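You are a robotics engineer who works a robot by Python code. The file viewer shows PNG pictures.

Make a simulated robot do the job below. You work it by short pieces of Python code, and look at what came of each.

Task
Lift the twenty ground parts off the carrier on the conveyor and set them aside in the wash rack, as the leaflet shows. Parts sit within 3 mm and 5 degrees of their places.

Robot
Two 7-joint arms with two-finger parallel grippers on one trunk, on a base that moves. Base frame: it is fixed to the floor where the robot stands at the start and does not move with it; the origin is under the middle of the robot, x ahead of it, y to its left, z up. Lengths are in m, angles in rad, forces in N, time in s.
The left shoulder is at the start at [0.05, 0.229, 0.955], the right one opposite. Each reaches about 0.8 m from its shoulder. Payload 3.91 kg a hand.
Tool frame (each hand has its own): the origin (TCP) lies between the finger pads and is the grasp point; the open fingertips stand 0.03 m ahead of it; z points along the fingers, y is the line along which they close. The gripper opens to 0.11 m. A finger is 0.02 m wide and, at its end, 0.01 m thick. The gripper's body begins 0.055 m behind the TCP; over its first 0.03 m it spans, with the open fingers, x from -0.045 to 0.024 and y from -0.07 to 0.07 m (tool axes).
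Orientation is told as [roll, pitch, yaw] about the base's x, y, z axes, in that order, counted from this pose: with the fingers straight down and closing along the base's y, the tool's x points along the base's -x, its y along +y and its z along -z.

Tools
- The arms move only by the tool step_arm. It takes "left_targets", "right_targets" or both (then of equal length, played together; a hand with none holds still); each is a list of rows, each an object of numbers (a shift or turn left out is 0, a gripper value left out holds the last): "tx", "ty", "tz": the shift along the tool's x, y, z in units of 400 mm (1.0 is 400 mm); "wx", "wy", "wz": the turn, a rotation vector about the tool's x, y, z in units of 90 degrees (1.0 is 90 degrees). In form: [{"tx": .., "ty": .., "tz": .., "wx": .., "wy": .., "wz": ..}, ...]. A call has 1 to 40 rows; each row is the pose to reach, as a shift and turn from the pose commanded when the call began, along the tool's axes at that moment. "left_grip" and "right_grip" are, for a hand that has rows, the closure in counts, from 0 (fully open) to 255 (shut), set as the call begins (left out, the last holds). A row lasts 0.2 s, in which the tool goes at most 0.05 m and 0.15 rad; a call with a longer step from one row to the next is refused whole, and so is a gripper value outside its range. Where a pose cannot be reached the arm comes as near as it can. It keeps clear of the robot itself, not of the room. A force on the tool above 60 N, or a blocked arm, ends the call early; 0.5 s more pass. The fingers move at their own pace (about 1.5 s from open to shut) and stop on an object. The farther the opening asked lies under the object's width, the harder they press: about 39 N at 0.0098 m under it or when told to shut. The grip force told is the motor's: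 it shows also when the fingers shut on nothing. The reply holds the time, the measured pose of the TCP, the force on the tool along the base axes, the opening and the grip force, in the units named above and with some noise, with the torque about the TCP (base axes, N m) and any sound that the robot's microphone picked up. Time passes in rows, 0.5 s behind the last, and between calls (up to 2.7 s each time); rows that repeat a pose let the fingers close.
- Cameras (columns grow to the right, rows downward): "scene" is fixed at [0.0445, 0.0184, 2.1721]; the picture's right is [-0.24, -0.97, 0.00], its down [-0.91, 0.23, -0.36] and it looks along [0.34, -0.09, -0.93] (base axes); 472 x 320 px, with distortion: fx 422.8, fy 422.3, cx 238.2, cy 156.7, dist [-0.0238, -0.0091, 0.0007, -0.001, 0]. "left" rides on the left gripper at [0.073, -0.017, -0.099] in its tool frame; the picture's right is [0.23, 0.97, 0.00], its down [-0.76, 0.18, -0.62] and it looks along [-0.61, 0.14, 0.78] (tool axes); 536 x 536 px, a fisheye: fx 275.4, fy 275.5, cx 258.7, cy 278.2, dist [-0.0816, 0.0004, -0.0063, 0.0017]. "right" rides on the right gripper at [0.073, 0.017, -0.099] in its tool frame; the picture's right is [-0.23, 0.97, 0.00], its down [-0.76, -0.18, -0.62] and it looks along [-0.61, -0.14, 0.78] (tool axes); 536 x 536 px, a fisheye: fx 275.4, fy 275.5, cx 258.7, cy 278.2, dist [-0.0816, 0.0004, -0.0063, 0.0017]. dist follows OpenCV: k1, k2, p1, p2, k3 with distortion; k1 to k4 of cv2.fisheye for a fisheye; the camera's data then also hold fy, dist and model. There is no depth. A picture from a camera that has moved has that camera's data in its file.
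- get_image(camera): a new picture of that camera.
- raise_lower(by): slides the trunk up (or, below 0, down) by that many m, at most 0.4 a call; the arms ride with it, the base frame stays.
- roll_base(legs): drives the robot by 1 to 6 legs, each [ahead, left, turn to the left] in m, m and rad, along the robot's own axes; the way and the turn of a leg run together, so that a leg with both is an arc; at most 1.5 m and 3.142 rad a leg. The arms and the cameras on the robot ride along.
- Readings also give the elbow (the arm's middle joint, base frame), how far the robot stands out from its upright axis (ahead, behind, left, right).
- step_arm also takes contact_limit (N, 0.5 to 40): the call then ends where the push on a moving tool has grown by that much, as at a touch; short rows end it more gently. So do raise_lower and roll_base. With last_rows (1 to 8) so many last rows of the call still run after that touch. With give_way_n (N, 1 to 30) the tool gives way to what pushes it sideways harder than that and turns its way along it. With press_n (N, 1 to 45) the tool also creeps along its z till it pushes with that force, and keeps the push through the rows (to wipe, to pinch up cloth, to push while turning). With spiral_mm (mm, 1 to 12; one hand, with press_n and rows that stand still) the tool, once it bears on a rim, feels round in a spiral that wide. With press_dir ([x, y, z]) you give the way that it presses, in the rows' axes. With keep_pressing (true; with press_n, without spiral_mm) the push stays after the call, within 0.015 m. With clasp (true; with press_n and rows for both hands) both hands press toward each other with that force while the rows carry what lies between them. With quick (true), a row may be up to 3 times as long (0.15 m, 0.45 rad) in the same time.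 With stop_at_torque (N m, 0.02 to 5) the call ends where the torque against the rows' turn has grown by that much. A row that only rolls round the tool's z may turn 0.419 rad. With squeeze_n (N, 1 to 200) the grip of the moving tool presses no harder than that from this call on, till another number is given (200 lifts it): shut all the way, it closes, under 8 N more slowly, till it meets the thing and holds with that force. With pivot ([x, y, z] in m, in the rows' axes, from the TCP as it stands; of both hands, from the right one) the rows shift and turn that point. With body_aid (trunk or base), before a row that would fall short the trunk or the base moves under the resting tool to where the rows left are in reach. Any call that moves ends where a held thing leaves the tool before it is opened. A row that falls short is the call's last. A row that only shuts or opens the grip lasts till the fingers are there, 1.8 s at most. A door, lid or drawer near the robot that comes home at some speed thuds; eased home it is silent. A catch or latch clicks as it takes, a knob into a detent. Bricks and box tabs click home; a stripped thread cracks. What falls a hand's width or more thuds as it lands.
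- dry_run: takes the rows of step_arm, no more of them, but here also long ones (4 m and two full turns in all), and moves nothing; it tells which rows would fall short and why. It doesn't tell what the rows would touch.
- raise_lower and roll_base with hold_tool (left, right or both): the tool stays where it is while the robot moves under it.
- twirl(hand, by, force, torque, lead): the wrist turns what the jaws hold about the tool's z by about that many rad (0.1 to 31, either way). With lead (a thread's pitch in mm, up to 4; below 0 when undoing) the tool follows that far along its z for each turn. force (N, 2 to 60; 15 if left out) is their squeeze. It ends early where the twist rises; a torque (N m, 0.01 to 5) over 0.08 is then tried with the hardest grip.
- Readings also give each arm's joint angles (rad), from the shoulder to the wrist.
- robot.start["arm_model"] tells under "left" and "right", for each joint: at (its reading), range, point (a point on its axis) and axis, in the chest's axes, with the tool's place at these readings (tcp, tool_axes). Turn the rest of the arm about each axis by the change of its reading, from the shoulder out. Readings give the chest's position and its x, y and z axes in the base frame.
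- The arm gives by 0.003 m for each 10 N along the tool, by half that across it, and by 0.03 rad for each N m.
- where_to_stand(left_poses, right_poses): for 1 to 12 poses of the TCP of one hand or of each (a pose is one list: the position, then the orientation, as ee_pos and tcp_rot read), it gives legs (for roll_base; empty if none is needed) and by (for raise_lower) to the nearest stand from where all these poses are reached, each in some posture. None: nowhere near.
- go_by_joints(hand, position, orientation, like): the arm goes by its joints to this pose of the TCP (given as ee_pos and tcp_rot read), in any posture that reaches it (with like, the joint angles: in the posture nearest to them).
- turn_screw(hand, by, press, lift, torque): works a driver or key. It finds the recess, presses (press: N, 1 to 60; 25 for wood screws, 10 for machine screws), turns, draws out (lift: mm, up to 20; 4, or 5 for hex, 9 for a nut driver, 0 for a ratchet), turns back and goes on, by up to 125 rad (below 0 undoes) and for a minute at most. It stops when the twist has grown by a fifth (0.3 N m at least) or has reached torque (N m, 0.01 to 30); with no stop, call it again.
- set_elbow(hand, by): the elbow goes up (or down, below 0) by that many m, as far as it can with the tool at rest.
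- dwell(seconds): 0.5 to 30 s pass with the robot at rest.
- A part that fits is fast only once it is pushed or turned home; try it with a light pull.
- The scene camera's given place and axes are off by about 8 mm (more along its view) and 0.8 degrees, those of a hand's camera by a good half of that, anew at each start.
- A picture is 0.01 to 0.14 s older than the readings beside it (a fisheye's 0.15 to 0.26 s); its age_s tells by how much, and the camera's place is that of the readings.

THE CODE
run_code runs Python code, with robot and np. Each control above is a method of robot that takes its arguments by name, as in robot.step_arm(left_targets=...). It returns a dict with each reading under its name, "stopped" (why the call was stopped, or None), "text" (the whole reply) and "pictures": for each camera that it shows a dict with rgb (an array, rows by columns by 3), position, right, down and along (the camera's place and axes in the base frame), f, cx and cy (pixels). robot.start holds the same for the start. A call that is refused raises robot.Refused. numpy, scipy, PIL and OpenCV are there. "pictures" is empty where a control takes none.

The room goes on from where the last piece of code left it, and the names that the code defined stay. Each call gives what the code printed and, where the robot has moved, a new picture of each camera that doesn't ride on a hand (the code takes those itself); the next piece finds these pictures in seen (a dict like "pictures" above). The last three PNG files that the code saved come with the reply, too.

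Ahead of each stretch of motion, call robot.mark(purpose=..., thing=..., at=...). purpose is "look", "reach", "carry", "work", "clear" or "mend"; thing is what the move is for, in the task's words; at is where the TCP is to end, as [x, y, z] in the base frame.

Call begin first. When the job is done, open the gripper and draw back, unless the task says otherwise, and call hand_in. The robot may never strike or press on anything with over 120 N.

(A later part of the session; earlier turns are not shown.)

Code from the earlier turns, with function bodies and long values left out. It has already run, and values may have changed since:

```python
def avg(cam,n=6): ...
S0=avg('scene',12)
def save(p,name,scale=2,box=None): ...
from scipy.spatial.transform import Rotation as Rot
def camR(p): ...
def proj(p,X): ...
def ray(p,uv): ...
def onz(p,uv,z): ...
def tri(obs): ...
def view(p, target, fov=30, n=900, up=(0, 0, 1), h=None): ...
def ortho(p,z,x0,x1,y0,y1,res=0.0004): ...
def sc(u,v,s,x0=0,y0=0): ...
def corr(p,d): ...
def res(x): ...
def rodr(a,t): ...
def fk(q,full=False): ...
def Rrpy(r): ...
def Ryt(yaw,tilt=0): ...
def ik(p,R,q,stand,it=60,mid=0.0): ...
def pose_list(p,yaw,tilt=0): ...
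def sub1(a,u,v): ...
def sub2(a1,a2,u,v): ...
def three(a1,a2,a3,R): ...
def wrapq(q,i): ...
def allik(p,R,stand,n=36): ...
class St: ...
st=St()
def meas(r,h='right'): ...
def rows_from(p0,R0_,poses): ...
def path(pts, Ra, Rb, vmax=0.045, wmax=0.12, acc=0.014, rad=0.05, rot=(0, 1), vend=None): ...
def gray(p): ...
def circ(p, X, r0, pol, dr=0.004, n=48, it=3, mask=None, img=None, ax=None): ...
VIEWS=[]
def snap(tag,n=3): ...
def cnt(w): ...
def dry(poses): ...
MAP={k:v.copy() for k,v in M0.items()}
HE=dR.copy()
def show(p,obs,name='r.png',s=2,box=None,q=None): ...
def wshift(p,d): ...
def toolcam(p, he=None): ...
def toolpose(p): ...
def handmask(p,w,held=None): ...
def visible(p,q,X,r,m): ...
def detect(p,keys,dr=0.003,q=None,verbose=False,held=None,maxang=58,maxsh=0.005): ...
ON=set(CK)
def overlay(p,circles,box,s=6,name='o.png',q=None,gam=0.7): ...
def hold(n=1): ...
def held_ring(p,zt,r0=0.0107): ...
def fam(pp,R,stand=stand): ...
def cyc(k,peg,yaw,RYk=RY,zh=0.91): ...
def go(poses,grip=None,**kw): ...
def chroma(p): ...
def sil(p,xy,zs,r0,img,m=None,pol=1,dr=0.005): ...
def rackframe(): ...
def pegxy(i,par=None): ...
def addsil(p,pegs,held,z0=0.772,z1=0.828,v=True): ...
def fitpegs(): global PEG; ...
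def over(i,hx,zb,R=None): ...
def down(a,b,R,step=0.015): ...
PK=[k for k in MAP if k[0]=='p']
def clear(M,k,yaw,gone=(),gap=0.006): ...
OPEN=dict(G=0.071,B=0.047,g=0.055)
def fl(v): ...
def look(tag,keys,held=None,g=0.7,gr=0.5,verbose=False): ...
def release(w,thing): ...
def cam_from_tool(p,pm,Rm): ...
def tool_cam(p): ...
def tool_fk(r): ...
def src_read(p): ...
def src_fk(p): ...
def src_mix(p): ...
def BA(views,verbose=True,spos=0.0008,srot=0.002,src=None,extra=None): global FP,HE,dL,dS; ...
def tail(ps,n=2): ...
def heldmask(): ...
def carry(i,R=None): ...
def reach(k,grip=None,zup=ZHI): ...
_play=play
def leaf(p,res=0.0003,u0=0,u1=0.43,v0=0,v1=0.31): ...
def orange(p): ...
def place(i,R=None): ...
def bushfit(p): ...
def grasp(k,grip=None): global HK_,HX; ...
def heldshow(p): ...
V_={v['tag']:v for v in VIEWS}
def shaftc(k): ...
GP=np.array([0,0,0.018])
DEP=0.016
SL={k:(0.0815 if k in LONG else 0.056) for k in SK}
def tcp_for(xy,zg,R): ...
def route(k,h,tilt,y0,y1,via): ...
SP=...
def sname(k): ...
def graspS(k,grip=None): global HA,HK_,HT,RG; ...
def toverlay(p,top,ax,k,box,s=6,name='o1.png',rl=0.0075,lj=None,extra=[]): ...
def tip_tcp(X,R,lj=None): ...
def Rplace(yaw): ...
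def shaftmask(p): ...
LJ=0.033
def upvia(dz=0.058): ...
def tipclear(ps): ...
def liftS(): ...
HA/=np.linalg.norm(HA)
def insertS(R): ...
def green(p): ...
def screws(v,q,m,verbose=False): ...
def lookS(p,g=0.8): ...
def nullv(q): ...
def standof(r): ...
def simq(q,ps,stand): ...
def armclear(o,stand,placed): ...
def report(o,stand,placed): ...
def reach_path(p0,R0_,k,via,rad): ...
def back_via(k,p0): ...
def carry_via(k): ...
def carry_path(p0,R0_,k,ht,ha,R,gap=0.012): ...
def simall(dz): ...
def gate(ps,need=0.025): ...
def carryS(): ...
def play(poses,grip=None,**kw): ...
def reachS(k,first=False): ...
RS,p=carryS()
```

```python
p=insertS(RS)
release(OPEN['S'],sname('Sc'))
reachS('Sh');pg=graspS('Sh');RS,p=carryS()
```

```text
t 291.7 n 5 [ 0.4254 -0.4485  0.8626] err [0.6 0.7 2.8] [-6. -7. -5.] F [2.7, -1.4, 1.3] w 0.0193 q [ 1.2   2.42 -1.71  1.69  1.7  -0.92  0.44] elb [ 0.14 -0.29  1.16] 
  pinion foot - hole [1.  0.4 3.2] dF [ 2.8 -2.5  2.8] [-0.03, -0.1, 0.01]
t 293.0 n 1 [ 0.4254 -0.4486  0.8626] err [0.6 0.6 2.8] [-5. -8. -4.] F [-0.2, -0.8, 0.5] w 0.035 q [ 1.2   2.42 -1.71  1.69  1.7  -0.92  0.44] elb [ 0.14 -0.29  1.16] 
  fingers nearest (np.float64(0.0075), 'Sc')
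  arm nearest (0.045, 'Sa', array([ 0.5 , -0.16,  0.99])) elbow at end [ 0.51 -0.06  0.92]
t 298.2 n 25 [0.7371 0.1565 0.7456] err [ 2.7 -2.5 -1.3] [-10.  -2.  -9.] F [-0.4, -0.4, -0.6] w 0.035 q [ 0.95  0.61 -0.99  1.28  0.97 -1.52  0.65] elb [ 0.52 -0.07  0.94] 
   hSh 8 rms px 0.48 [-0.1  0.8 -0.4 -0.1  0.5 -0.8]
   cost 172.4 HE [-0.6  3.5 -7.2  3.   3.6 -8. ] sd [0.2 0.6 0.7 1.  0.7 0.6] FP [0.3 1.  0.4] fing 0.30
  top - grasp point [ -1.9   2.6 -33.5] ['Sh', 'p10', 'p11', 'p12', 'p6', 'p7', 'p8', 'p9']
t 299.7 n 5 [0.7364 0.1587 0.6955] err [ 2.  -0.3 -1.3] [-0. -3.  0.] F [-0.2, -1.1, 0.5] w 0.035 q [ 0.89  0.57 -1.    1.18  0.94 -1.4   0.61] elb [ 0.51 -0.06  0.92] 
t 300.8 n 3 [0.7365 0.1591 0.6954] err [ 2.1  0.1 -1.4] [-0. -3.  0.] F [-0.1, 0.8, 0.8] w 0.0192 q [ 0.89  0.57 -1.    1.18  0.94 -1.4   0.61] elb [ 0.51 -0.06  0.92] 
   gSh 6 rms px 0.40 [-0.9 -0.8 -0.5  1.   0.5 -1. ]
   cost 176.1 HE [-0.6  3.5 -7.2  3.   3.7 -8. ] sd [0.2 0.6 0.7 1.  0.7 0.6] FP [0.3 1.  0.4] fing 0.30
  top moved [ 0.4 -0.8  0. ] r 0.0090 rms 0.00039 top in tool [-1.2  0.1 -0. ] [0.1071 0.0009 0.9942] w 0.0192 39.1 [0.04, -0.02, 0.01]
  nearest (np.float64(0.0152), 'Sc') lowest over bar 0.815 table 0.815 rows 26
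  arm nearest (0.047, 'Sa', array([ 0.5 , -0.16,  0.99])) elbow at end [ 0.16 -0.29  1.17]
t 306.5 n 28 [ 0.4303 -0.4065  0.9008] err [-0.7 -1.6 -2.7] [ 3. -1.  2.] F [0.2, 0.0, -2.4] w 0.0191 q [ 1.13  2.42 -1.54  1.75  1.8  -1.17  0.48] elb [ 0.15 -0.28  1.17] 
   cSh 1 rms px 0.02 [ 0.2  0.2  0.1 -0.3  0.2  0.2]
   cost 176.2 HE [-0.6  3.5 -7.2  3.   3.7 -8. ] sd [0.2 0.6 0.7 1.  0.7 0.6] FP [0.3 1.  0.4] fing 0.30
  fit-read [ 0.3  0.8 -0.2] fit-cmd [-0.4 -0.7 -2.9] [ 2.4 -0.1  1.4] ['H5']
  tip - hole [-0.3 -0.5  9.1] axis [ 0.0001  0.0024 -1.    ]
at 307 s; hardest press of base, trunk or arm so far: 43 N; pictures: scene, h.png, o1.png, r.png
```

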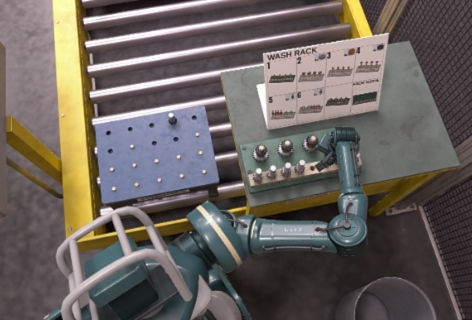

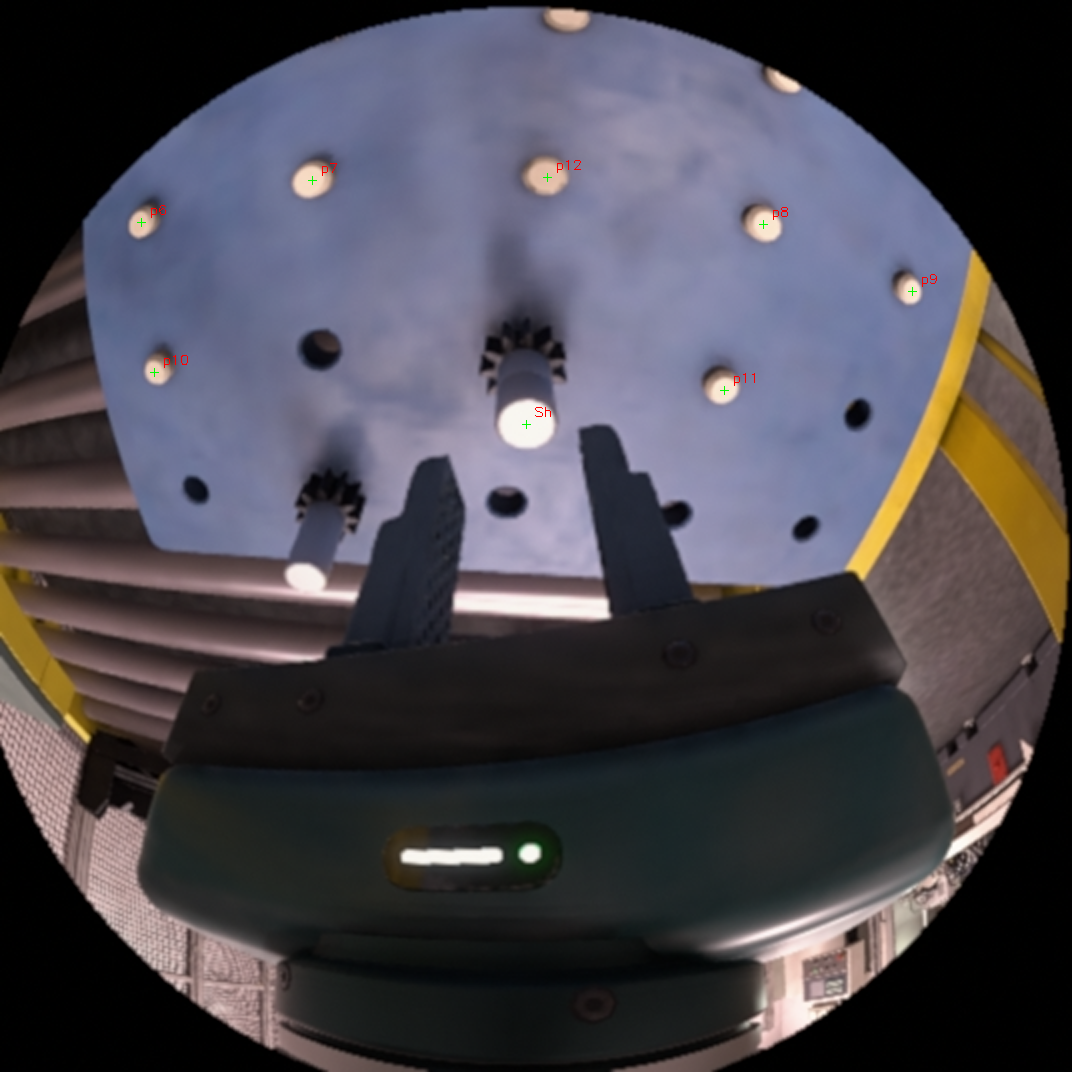

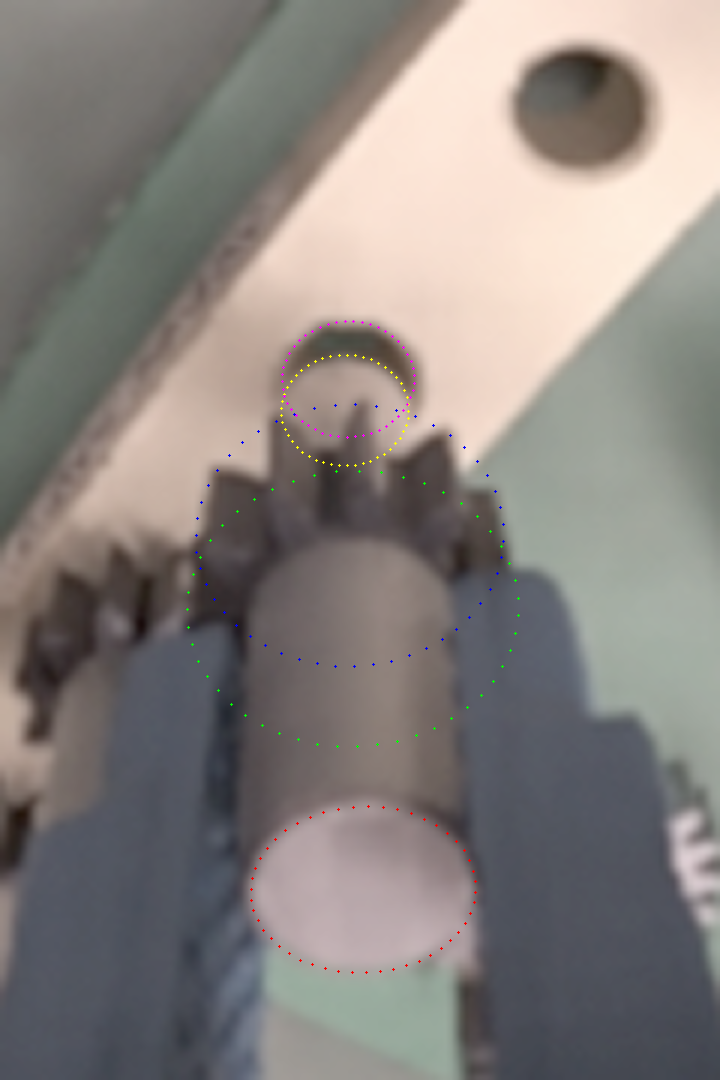

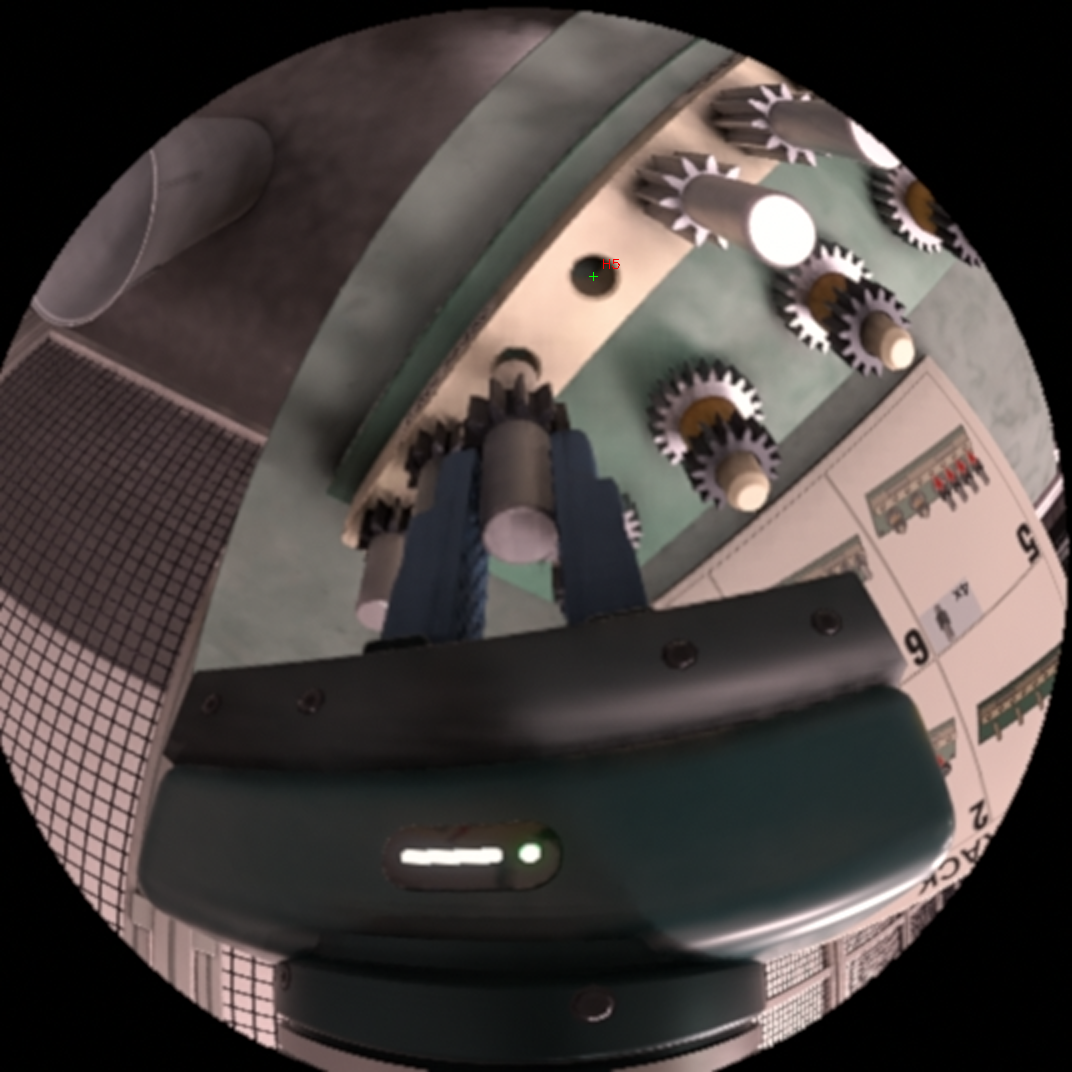

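```python
p=insertS(RS)
SP['Sg']=(5,9,10,-65)
release(OPEN['S'],sname('Sh'))
reachS('Sg');pg=graspS('Sg')
print('fingers',tipclear(carry_path(st.p,st.R,'Sg',HT,HA,Rplace(-65))+[(tip_tcp(MAP['H5'],Rplace(-65),0),Rplace(-65))]))
RS,p=carryS()
```

```text
t 308.6 n 5 [ 0.4314 -0.4055  0.8613] err [ 0.4 -0.6  2.4] [-1. -5. -0.] F [2.0, 1.1, 3.3] w 0.0191 q [ 1.16  2.38 -1.66  1.74  1.76 -1.06  0.51] elb [ 0.16 -0.29  1.17] 
  pinion foot - hole [ 0.7 -0.6  2.8] dF [1.8 1.1 5.7] [0.0, -0.01, -0.02]
t 309.9 n 1 [ 0.4313 -0.4057  0.8614] err [ 0.3 -0.8  2.5] [ 1. -3. -0.] F [-0.9, 0.3, 0.7] w 0.0354 q [ 1.16  2.38 -1.66  1.74  1.76 -1.07  0.51] elb [ 0.16 -0.29  1.17] 
  fingers nearest (np.float64(0.0069), 'Sh')
  arm nearest (0.055, 'Sa', array([ 0.52, -0.08,  0.95])) elbow at end [ 0.52 -0.07  0.94]
t 314.6 n 23 [0.8074 0.0691 0.7472] err [ 1.  -0.4  0.7] [-3. -0.  2.] F [0.4, -1.0, 0.7] w 0.0354 q [ 1.    0.68 -0.96  1.01  1.02 -1.38  0.43] elb [ 0.52 -0.09  0.96] 
   hSg 3 rms px 0.56 [-0.3  0.5 -0.3 -0.2 -0.5 -0.7]
   cost 178.1 HE [-0.6  3.5 -7.2  3.   3.7 -8. ] sd [0.2 0.6 0.7 1.  0.7 0.6] FP [0.3 1.  0.4] fing 0.30
  top - grasp point [ -0.9   0.7 -34.1] ['Sg', 'p10', 'p11']
t 316.0 n 5 [0.8084 0.0709 0.6955] err [ 2.   1.4 -1. ] [-3. -0.  2.] F [-0.7, -0.3, -0.2] w 0.0354 q [ 0.96  0.61 -0.97  0.88  1.   -1.27  0.38] elb [ 0.52 -0.07  0.94] 
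t 317.6 n 3 [0.8084 0.0704 0.6954] err [ 2.   0.9 -1.1] [ 5. -5.  0.] F [-0.2, 0.1, 0.1] w 0.0194 q [ 0.95  0.62 -0.96  0.88  1.   -1.26  0.38] elb [ 0.51 -0.07  0.94] 
   gSg 1 rms px 0.36 [-0.9  0.7 -0.1 -0.3 -0.6 -0.8]
   cost 179.5 HE [-0.6  3.5 -7.2  3.1  3.7 -8. ] sd [0.2 0.6 0.7 1.  0.7 0.6] FP [0.3 1.  0.5] fing 0.30
  top moved [ 0.  -0.2  0. ] r 0.0090 rms 0.00012 top in tool [-1.3  0.1  1.5] [ 0.1609 -0.0017  0.987 ] w 0.0194 39.1 [-0.02, 0.0, -0.05]
fingers (np.float64(0.0204), 'Sh')
  nearest (np.float64(0.0133), 'Se') lowest over bar 0.815 table 0.815 rows 24
  arm nearest (0.054, 'Sa', array([ 0.52, -0.08,  0.95])) elbow at end [ 0.15 -0.28  1.18]
t 322.9 n 26 [ 0.433  -0.3546  0.9049] err [-1.2  1.8 -0. ] [ 4.  0. -2.] F [0.6, 0.2, -2.1] w 0.0194 q [ 1.1   2.47 -1.49  1.99  1.68 -1.14  1.07] elb [ 0.14 -0.28  1.19] 
   cost 179.5 HE [-0.6  3.5 -7.2  3.1  3.7 -8. ] sd [0.2 0.6 0.7 1.  0.7 0.6] FP [0.3 1.  0.5] fing 0.30
  fit-read [-0.   0.2 -0.7] fit-cmd [-1.2  2.  -0.7] [ 4.   1.2 -0.8] []
  tip - hole [-1.3  2.4 11.3] axis [-0.0012  0.004  -1.    ]
at 323 s; hardest press of base, trunk or arm so far: 43 N; pictures: scene, h.png, o1.png, r.png
```

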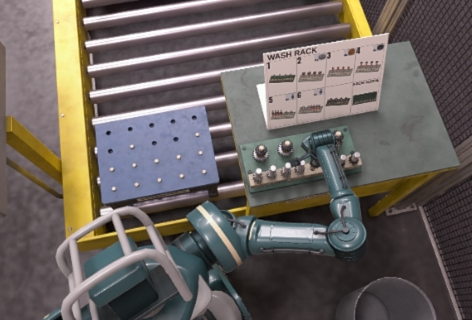

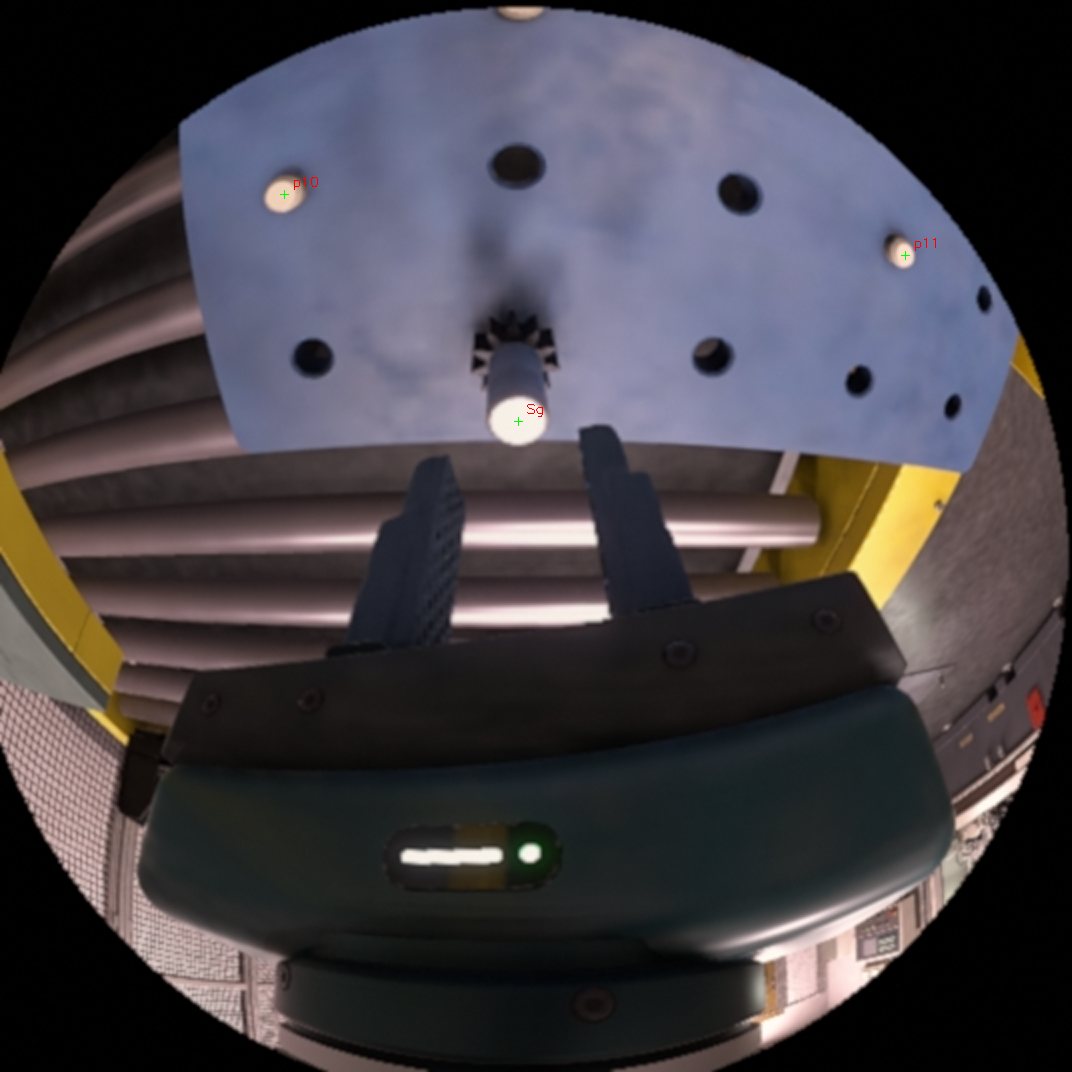

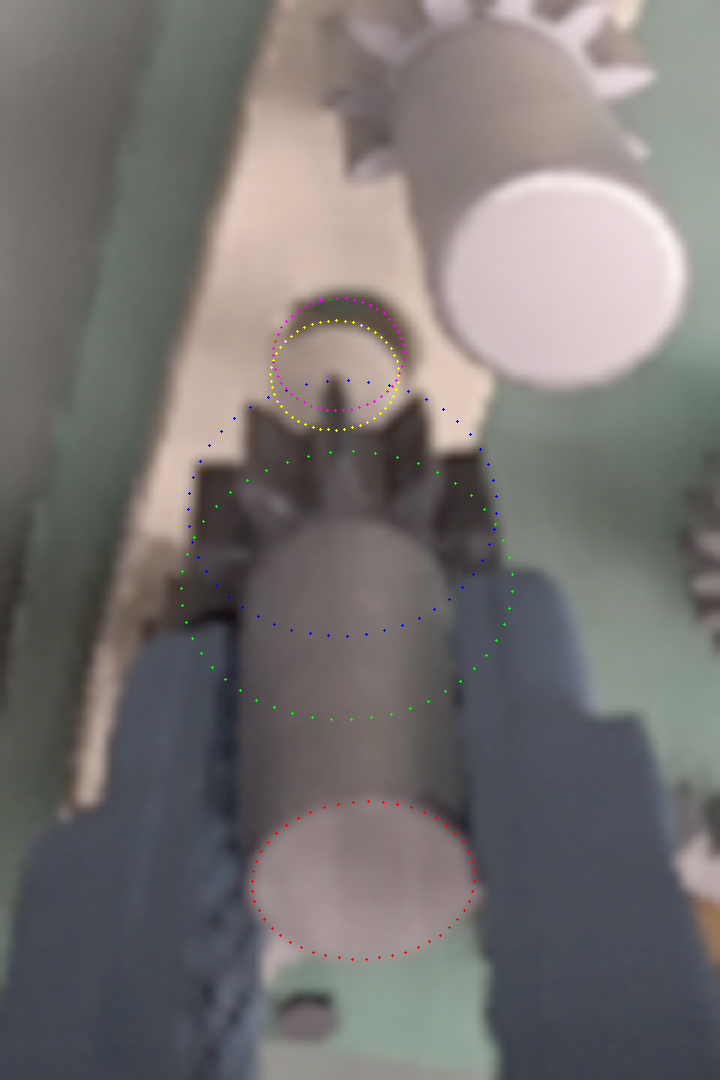

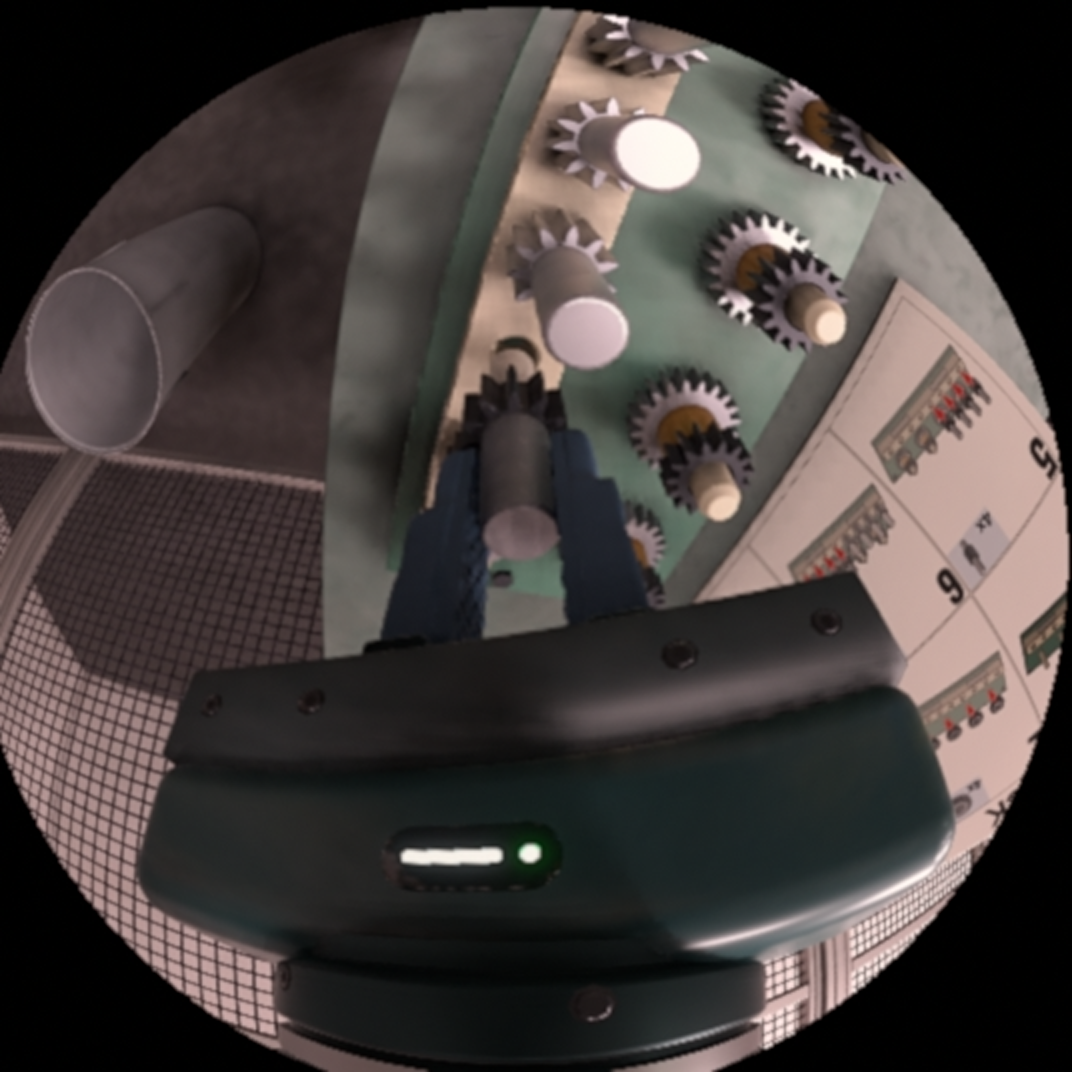

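```python
tp0=toolpose(p)[0];p['obs']={'H5':proj(p['fit'],MAP['H5'])[0]+np.array([1.0,-0.7])};BA(VIEWS,verbose=1)
tp,tR=toolpose(p);print((tp-tp0)*1000,'tip - hole',np.round((tp+tR@(HT+HA*(SL[HK_]+LJ))-MAP['H5'])*1000,1));st.p=st.p+0.8*(tp-tp0)
p=insertS(RS)
```

```text
cSg 1 rms px 0.04 [-0.5  0.4  0.1 -0.5 -0.7 -0.3]
   cost 180.0 HE [-0.6  3.5 -7.1  3.   3.7 -8.1] sd [0.2 0.6 0.7 1.  0.7 0.6] FP [0.3 1.  0.4] fing 0.30
[-0.5362 -0.5245  0.2021] tip - hole [-1.9  1.8 11.5]
t 325.0 n 5 [ 0.4349 -0.357   0.8621] err [ 0.7 -0.6  1.8] [-4. -3. -0.] F [-1.2, -0.2, 3.2] w 0.0194 q [ 1.11  2.41 -1.62  1.98  1.6  -1.03  1.12] elb [ 0.16 -0.28  1.18] 
  pinion foot - hole [ 0.9 -0.8  2.2] dF [-1.8 -0.4  5.3] [0.02, 0.13, 0.0]
at 325 s; hardest press of base, trunk or arm so far: 43 N; pictures: scene, d.png
```

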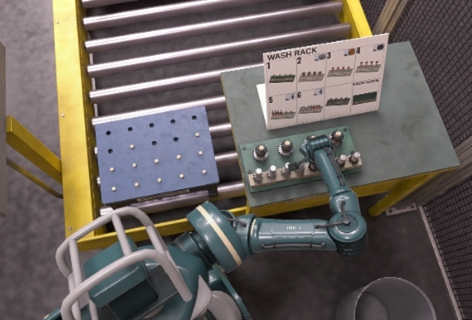

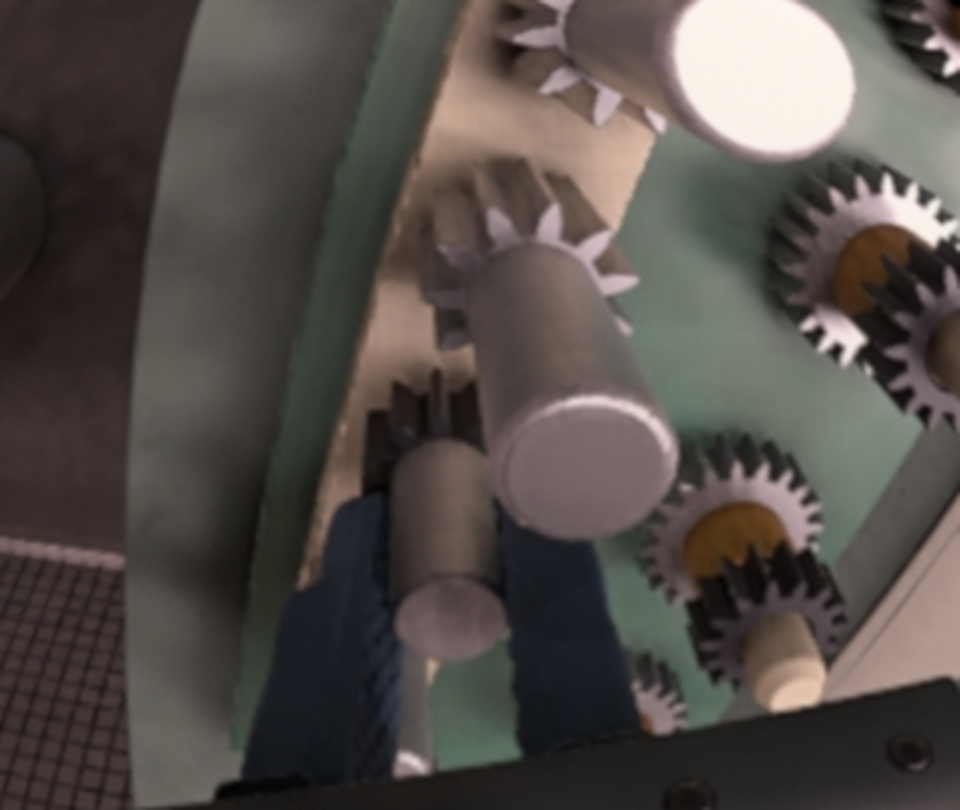

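```python
release(OPEN['S'],sname('Sg'))
fin=np.array([0.58,-0.07,0.985]);ps=path([st.p,st.p+[0,0,0.125],fin],st.R,Ryt(-35),rad=0.045,rot=(0.3,1.0))
print(tipclear(ps));gate(ps)
robot.mark(purpose='clear',thing='wash rack',at=fl(fin))
r=go(tail(ps),0)
pf=snap('final',6);q=corr(src_mix(pf),HE);pf['obs']=detect(pf,PK,q=q,dr=0.0035);pf['obs'].update(screws(pf,q,handmask(pf,0.11)));BA(VIEWS,verbose=1)
save(pf,'r.png',2);save(view(pf['fit'],(0.48,-0.30,0.82),fov=62,n=1300,h=1000),'v.png',1)
SF=avg('scene',8);save(SF,'s.png',9,(215,112,375,212))
```

```text
t 326.4 n 1 [ 0.435  -0.3571  0.8622] err [ 0.8 -0.7  1.9] [-2. -4.  0.] F [-0.2, -0.8, -0.1] w 0.0354 q [ 1.11  2.41 -1.62  1.98  1.6  -1.03  1.12] elb [ 0.16 -0.28  1.18] 
(np.float64(0.0083), 'Sg')
  arm nearest (0.111, 'Se', array([ 0.15, -0.28,  1.18])) elbow at end [ 0.39 -0.28  1.08]
t 329.5 n 15 [ 0.5825 -0.071   0.9851] err [ 2.5 -1.   0.1] [-7. -3. -3.] F [-0.2, -0.1, 0.5] w 0.11 q [ 0.87  1.56 -0.56  2.05  1.71 -1.86  1.51] elb [ 0.39 -0.28  1.08] 
   final 9 rms px 0.15 [-0.3 -0.2 -0.   0.5 -0.9 -0.4]
   cost 180.8 HE [-0.6  3.5 -7.1  3.1  3.7 -8.1] sd [0.2 0.6 0.7 0.9 0.7 0.6] FP [0.3 1.  0.4] fing 0.30
at 330 s; hardest press of base, trunk or arm so far: 43 N; pictures: scene, r.png, v.png, s.png
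```

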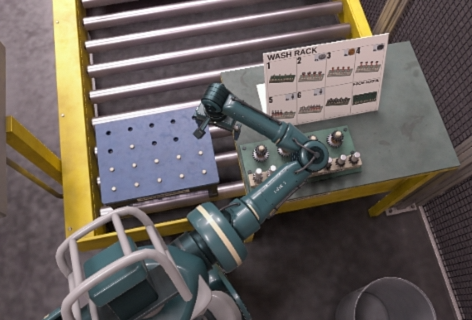

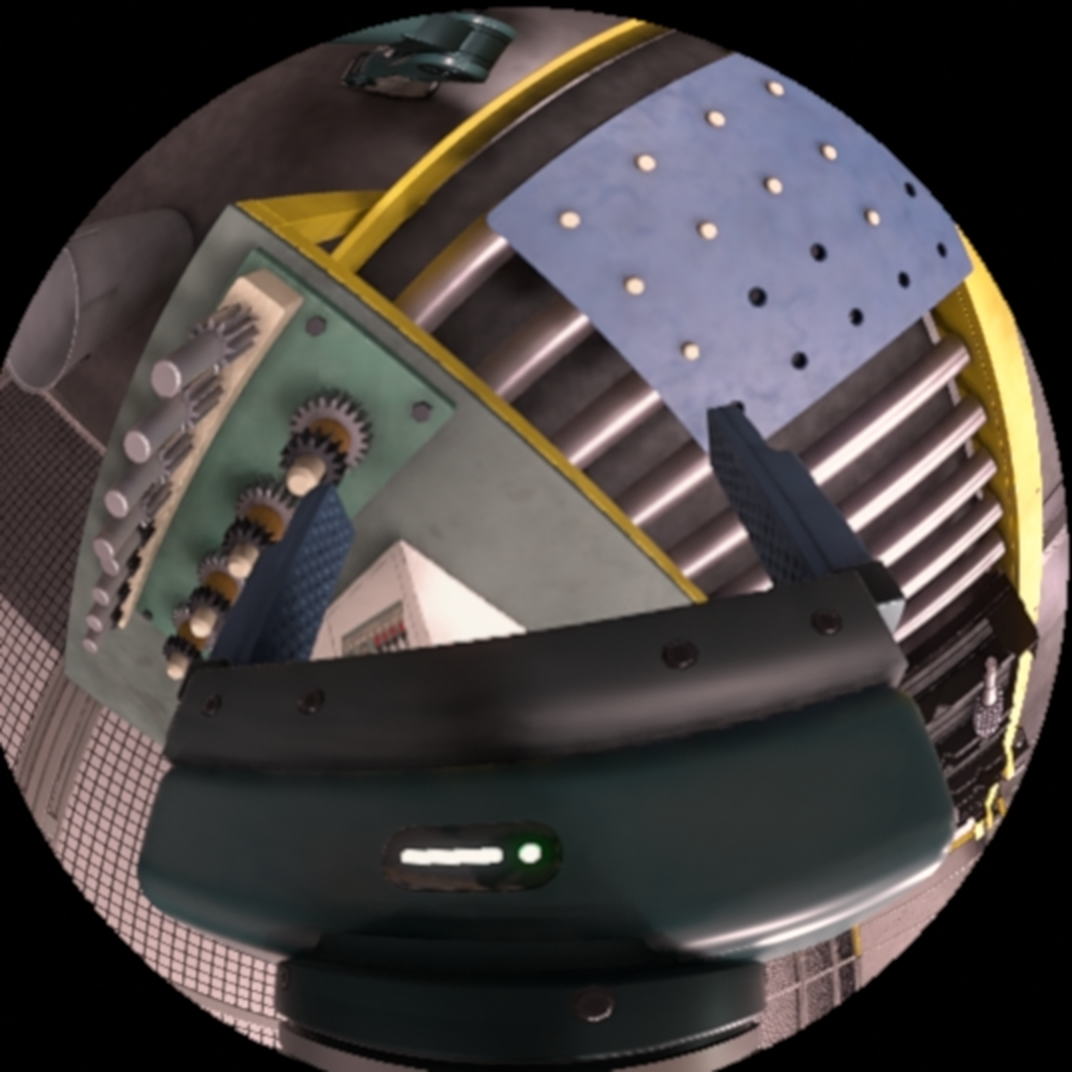

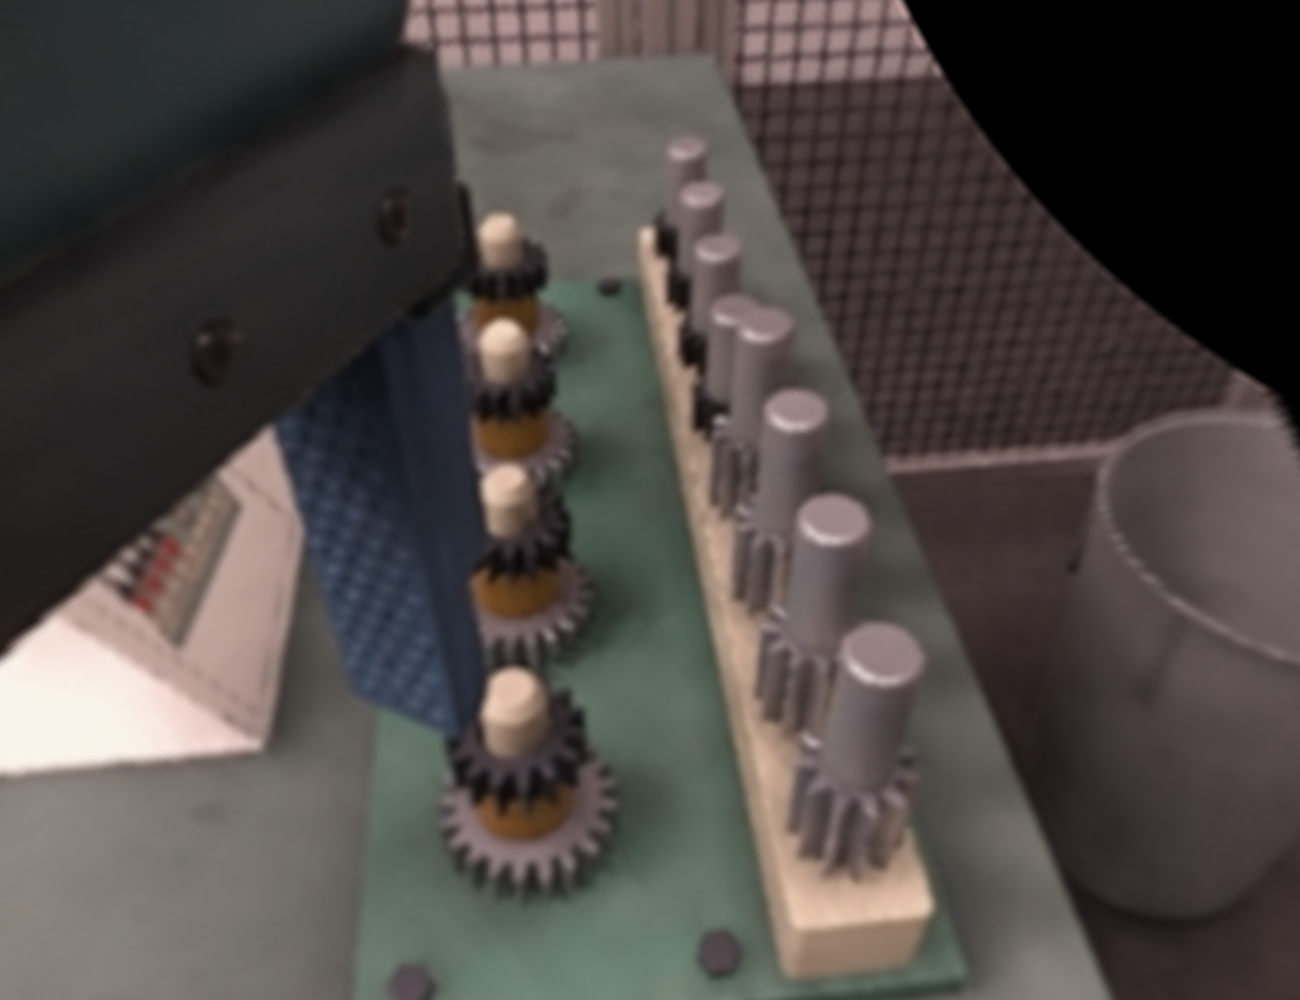

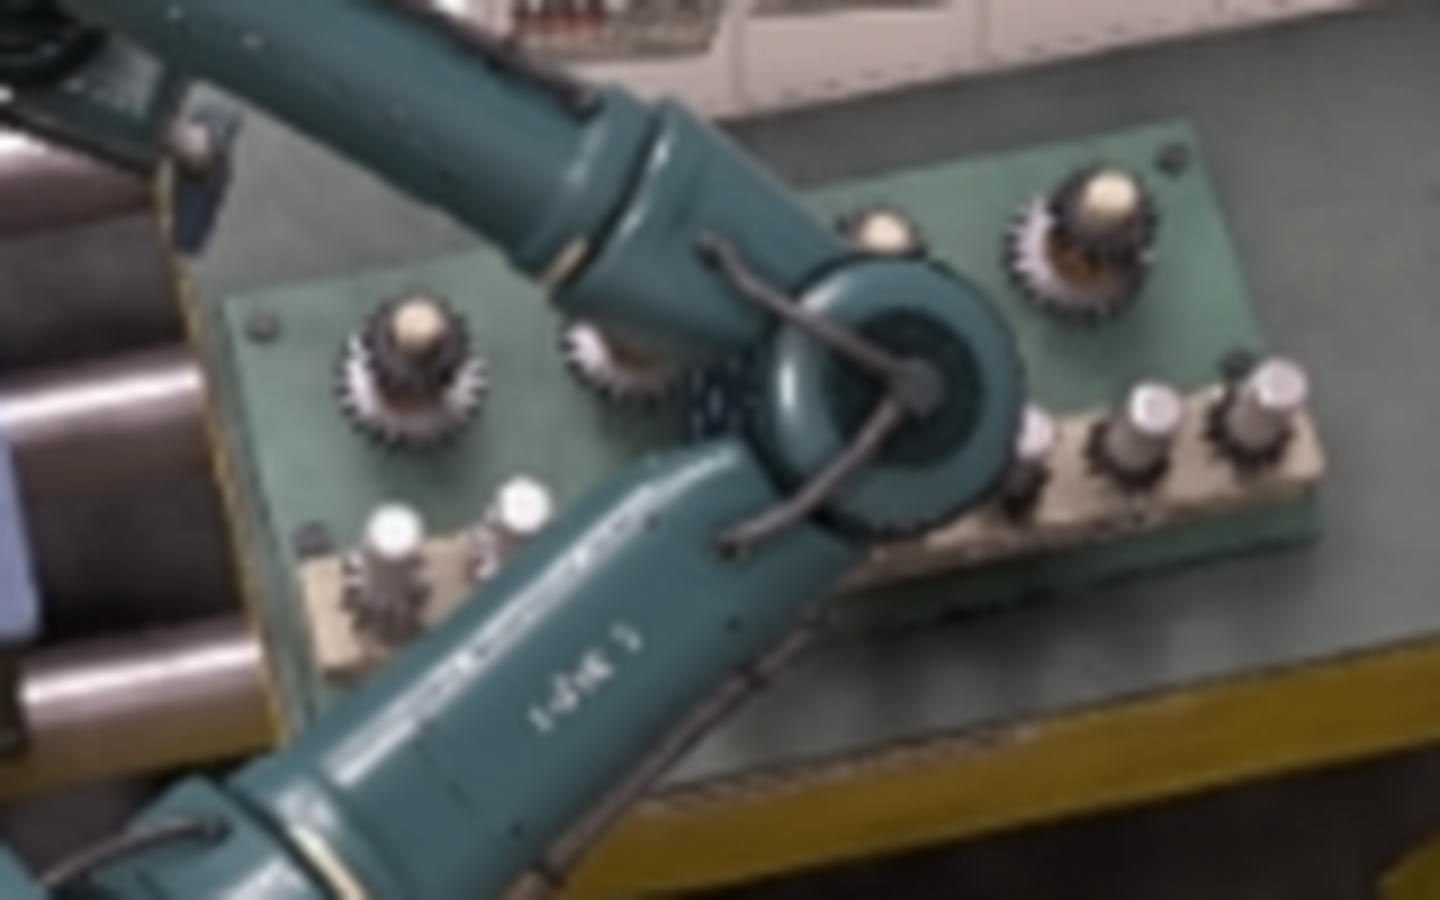

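```python
vv=view(pf['fit'],(0.48,-0.30,0.82),fov=62,n=1300,h=1000)
zc=np.mean([MAP[k][2] for k in('g1','g2','g3','g4')])-0.0145
print('on carrier: long %.1f short %.1f'%((MAP['Sa'][2]-zc)*1000,(MAP['Sg'][2]-zc)*1000))
for i,uv in enumerate([(882,654),(834,519),(797,411),(765,328),(735,313),(718,249),(702,196),(687,149)]):
    H=MAP['H%d'%(i+1)];d=ray(vv,uv)[0];t=(H[:2]-vv['position'][:2])@d[:2]/(d[:2]@d[:2]);X=vv['position']+t*d
    print('hole',i+1,'top over bar %.1f mm, off axis %.1f mm'%((X[2]-H[2])*1000,np.linalg.norm(X[:2]-H[:2])*1000))
cs=[]
for i in(1,2,3,4):
    cs+=[(np.r_[pegxy(i),z],r_,c) for z,r_,c in((0.7705,0.0287,(0,0,255)),(0.7855,0.0287,(255,0,0)),(0.7855,0.016,(255,255,0)),(0.808,0.021,(0,255,255)),(0.8225,0.021,(0,255,0)))]
overlay(vv,cs,(420,180,640,920),2,q=vv,name='o1.png',gam=0.6)
v2=V_['cSc'] if 'cSc' in V_ else [v for v in VIEWS if v['tag']=='cSc'][0]
overlay(v2,cs,(280,75,495,280),5,name='o2.png',gam=0.6)
d=np.abs(SF['rgb'].astype(int)-S0['rgb'].astype(int)).max(2);save(np.clip(d*3,0,255).astype(np.uint8),'df.png',2)
print([ (k,np.round(proj(pf['fit'],MAP[k])[0]-u,1)) for k,u in pf['obs'].items()])
```

```text
on carrier: long 81.4 short 56.0
hole 1 top over bar 83.6 mm, off axis 0.2 mm
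hole 2 top over bar 82.9 mm, off axis 0.4 mm
hole 3 top over bar 82.8 mm, off axis 0.2 mm
hole 4 top over bar 80.8 mm, off axis 0.8 mm
hole 5 top over bar 55.7 mm, off axis 1.3 mm
hole 6 top over bar 56.3 mm, off axis 0.5 mm
hole 7 top over bar 55.9 mm, off axis 0.1 mm
hole 8 top over bar 56.0 mm, off axis 0.1 mm
[('p1', array([-0.3, -0.1])), ('p10', array([-0.1,  0.2])), ('p11', array([0. , 0.3])), ('p2', array([ 0.1, -0.1])), ('p3', array([-0.1, -0.1])), ('p6', array([-0.1, -0.3])), ('p7', array([-0.1,  0. ])), ('p12', array([-0.,  0.])), ('sBL', array([ 0.1, -0.1]))]
at 330 s; hardest press of base, trunk or arm so far: 43 N; pictures: o1.png, o2.png, df.png
```

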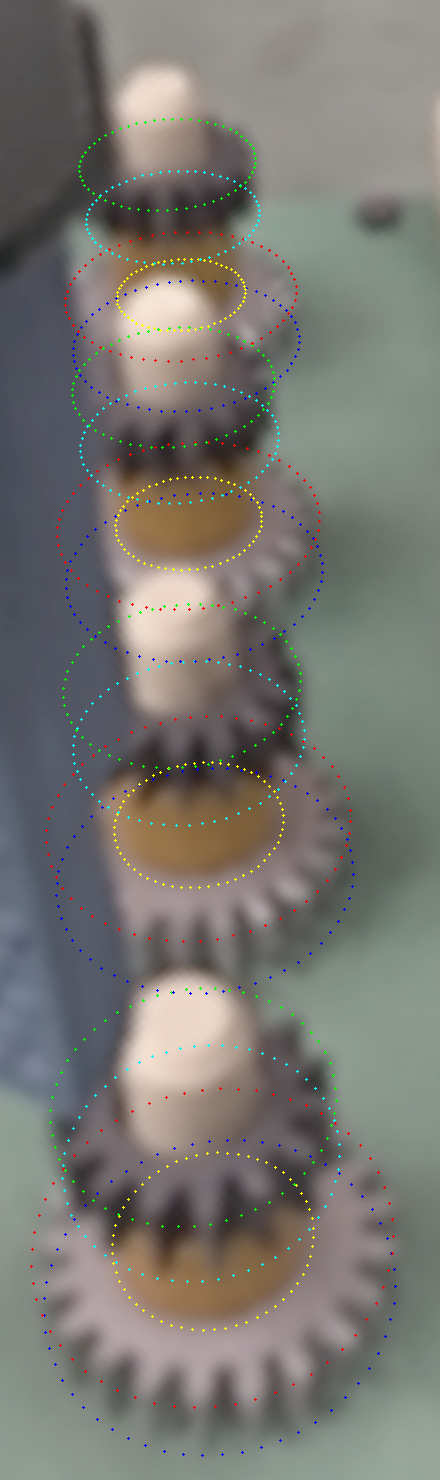

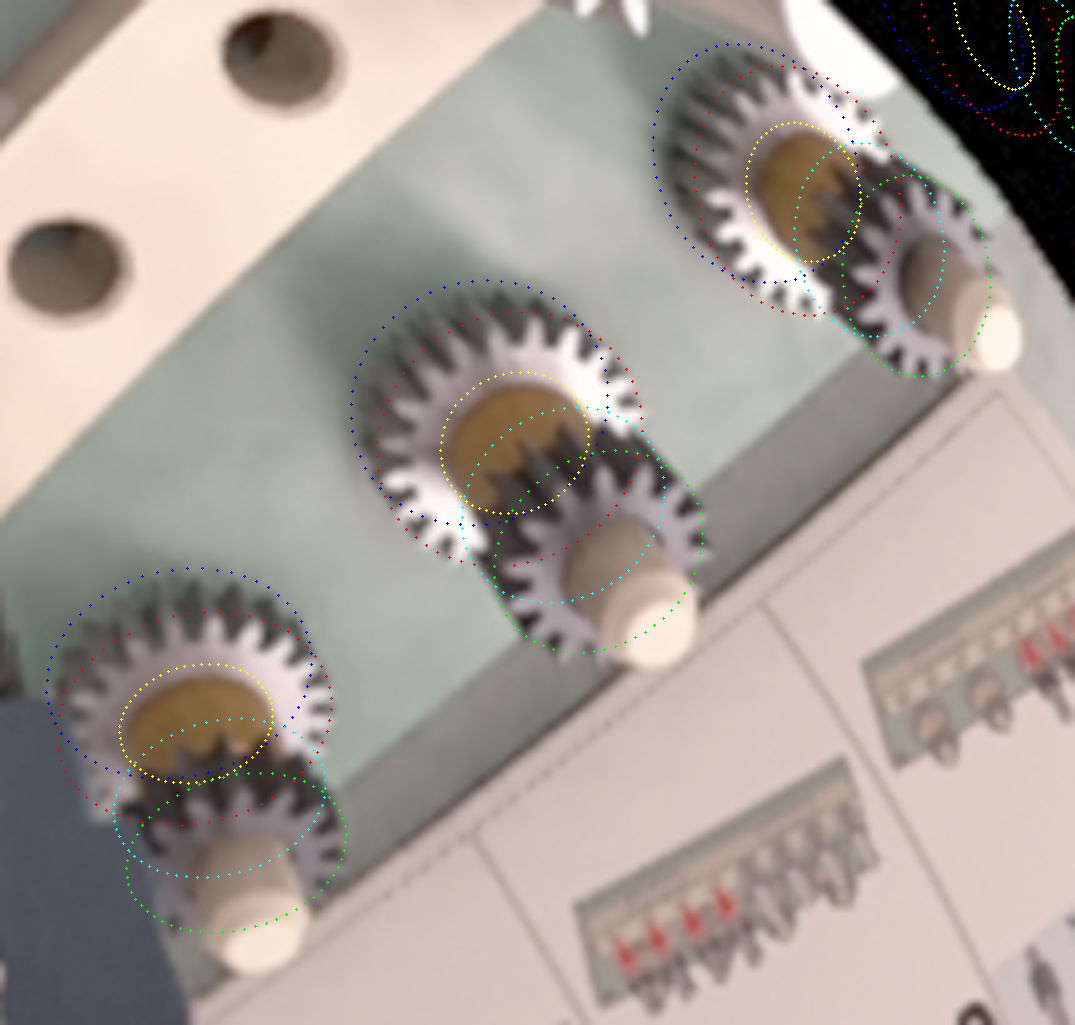

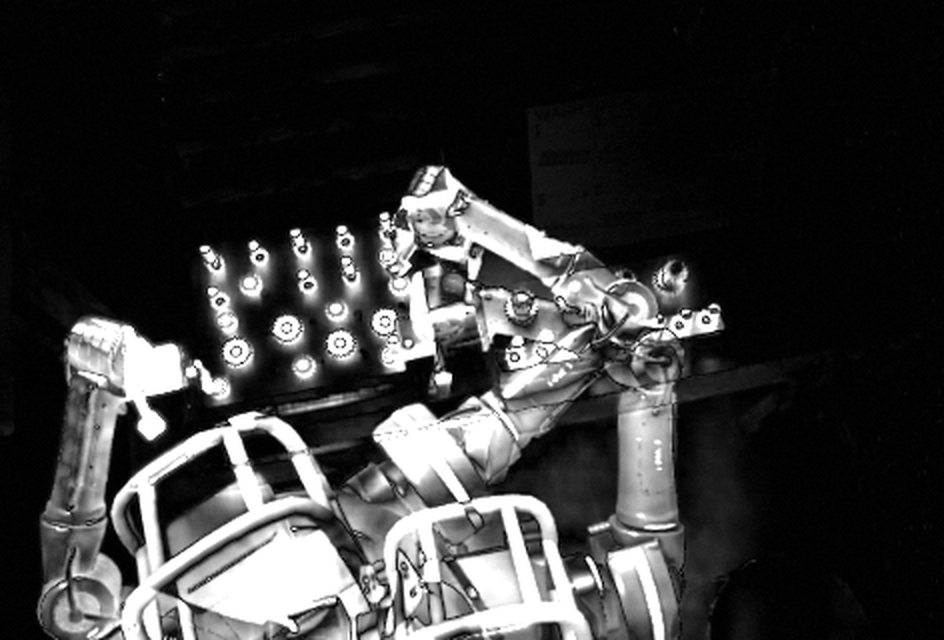

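Request:
hand_in()

```text
Handed in.
```

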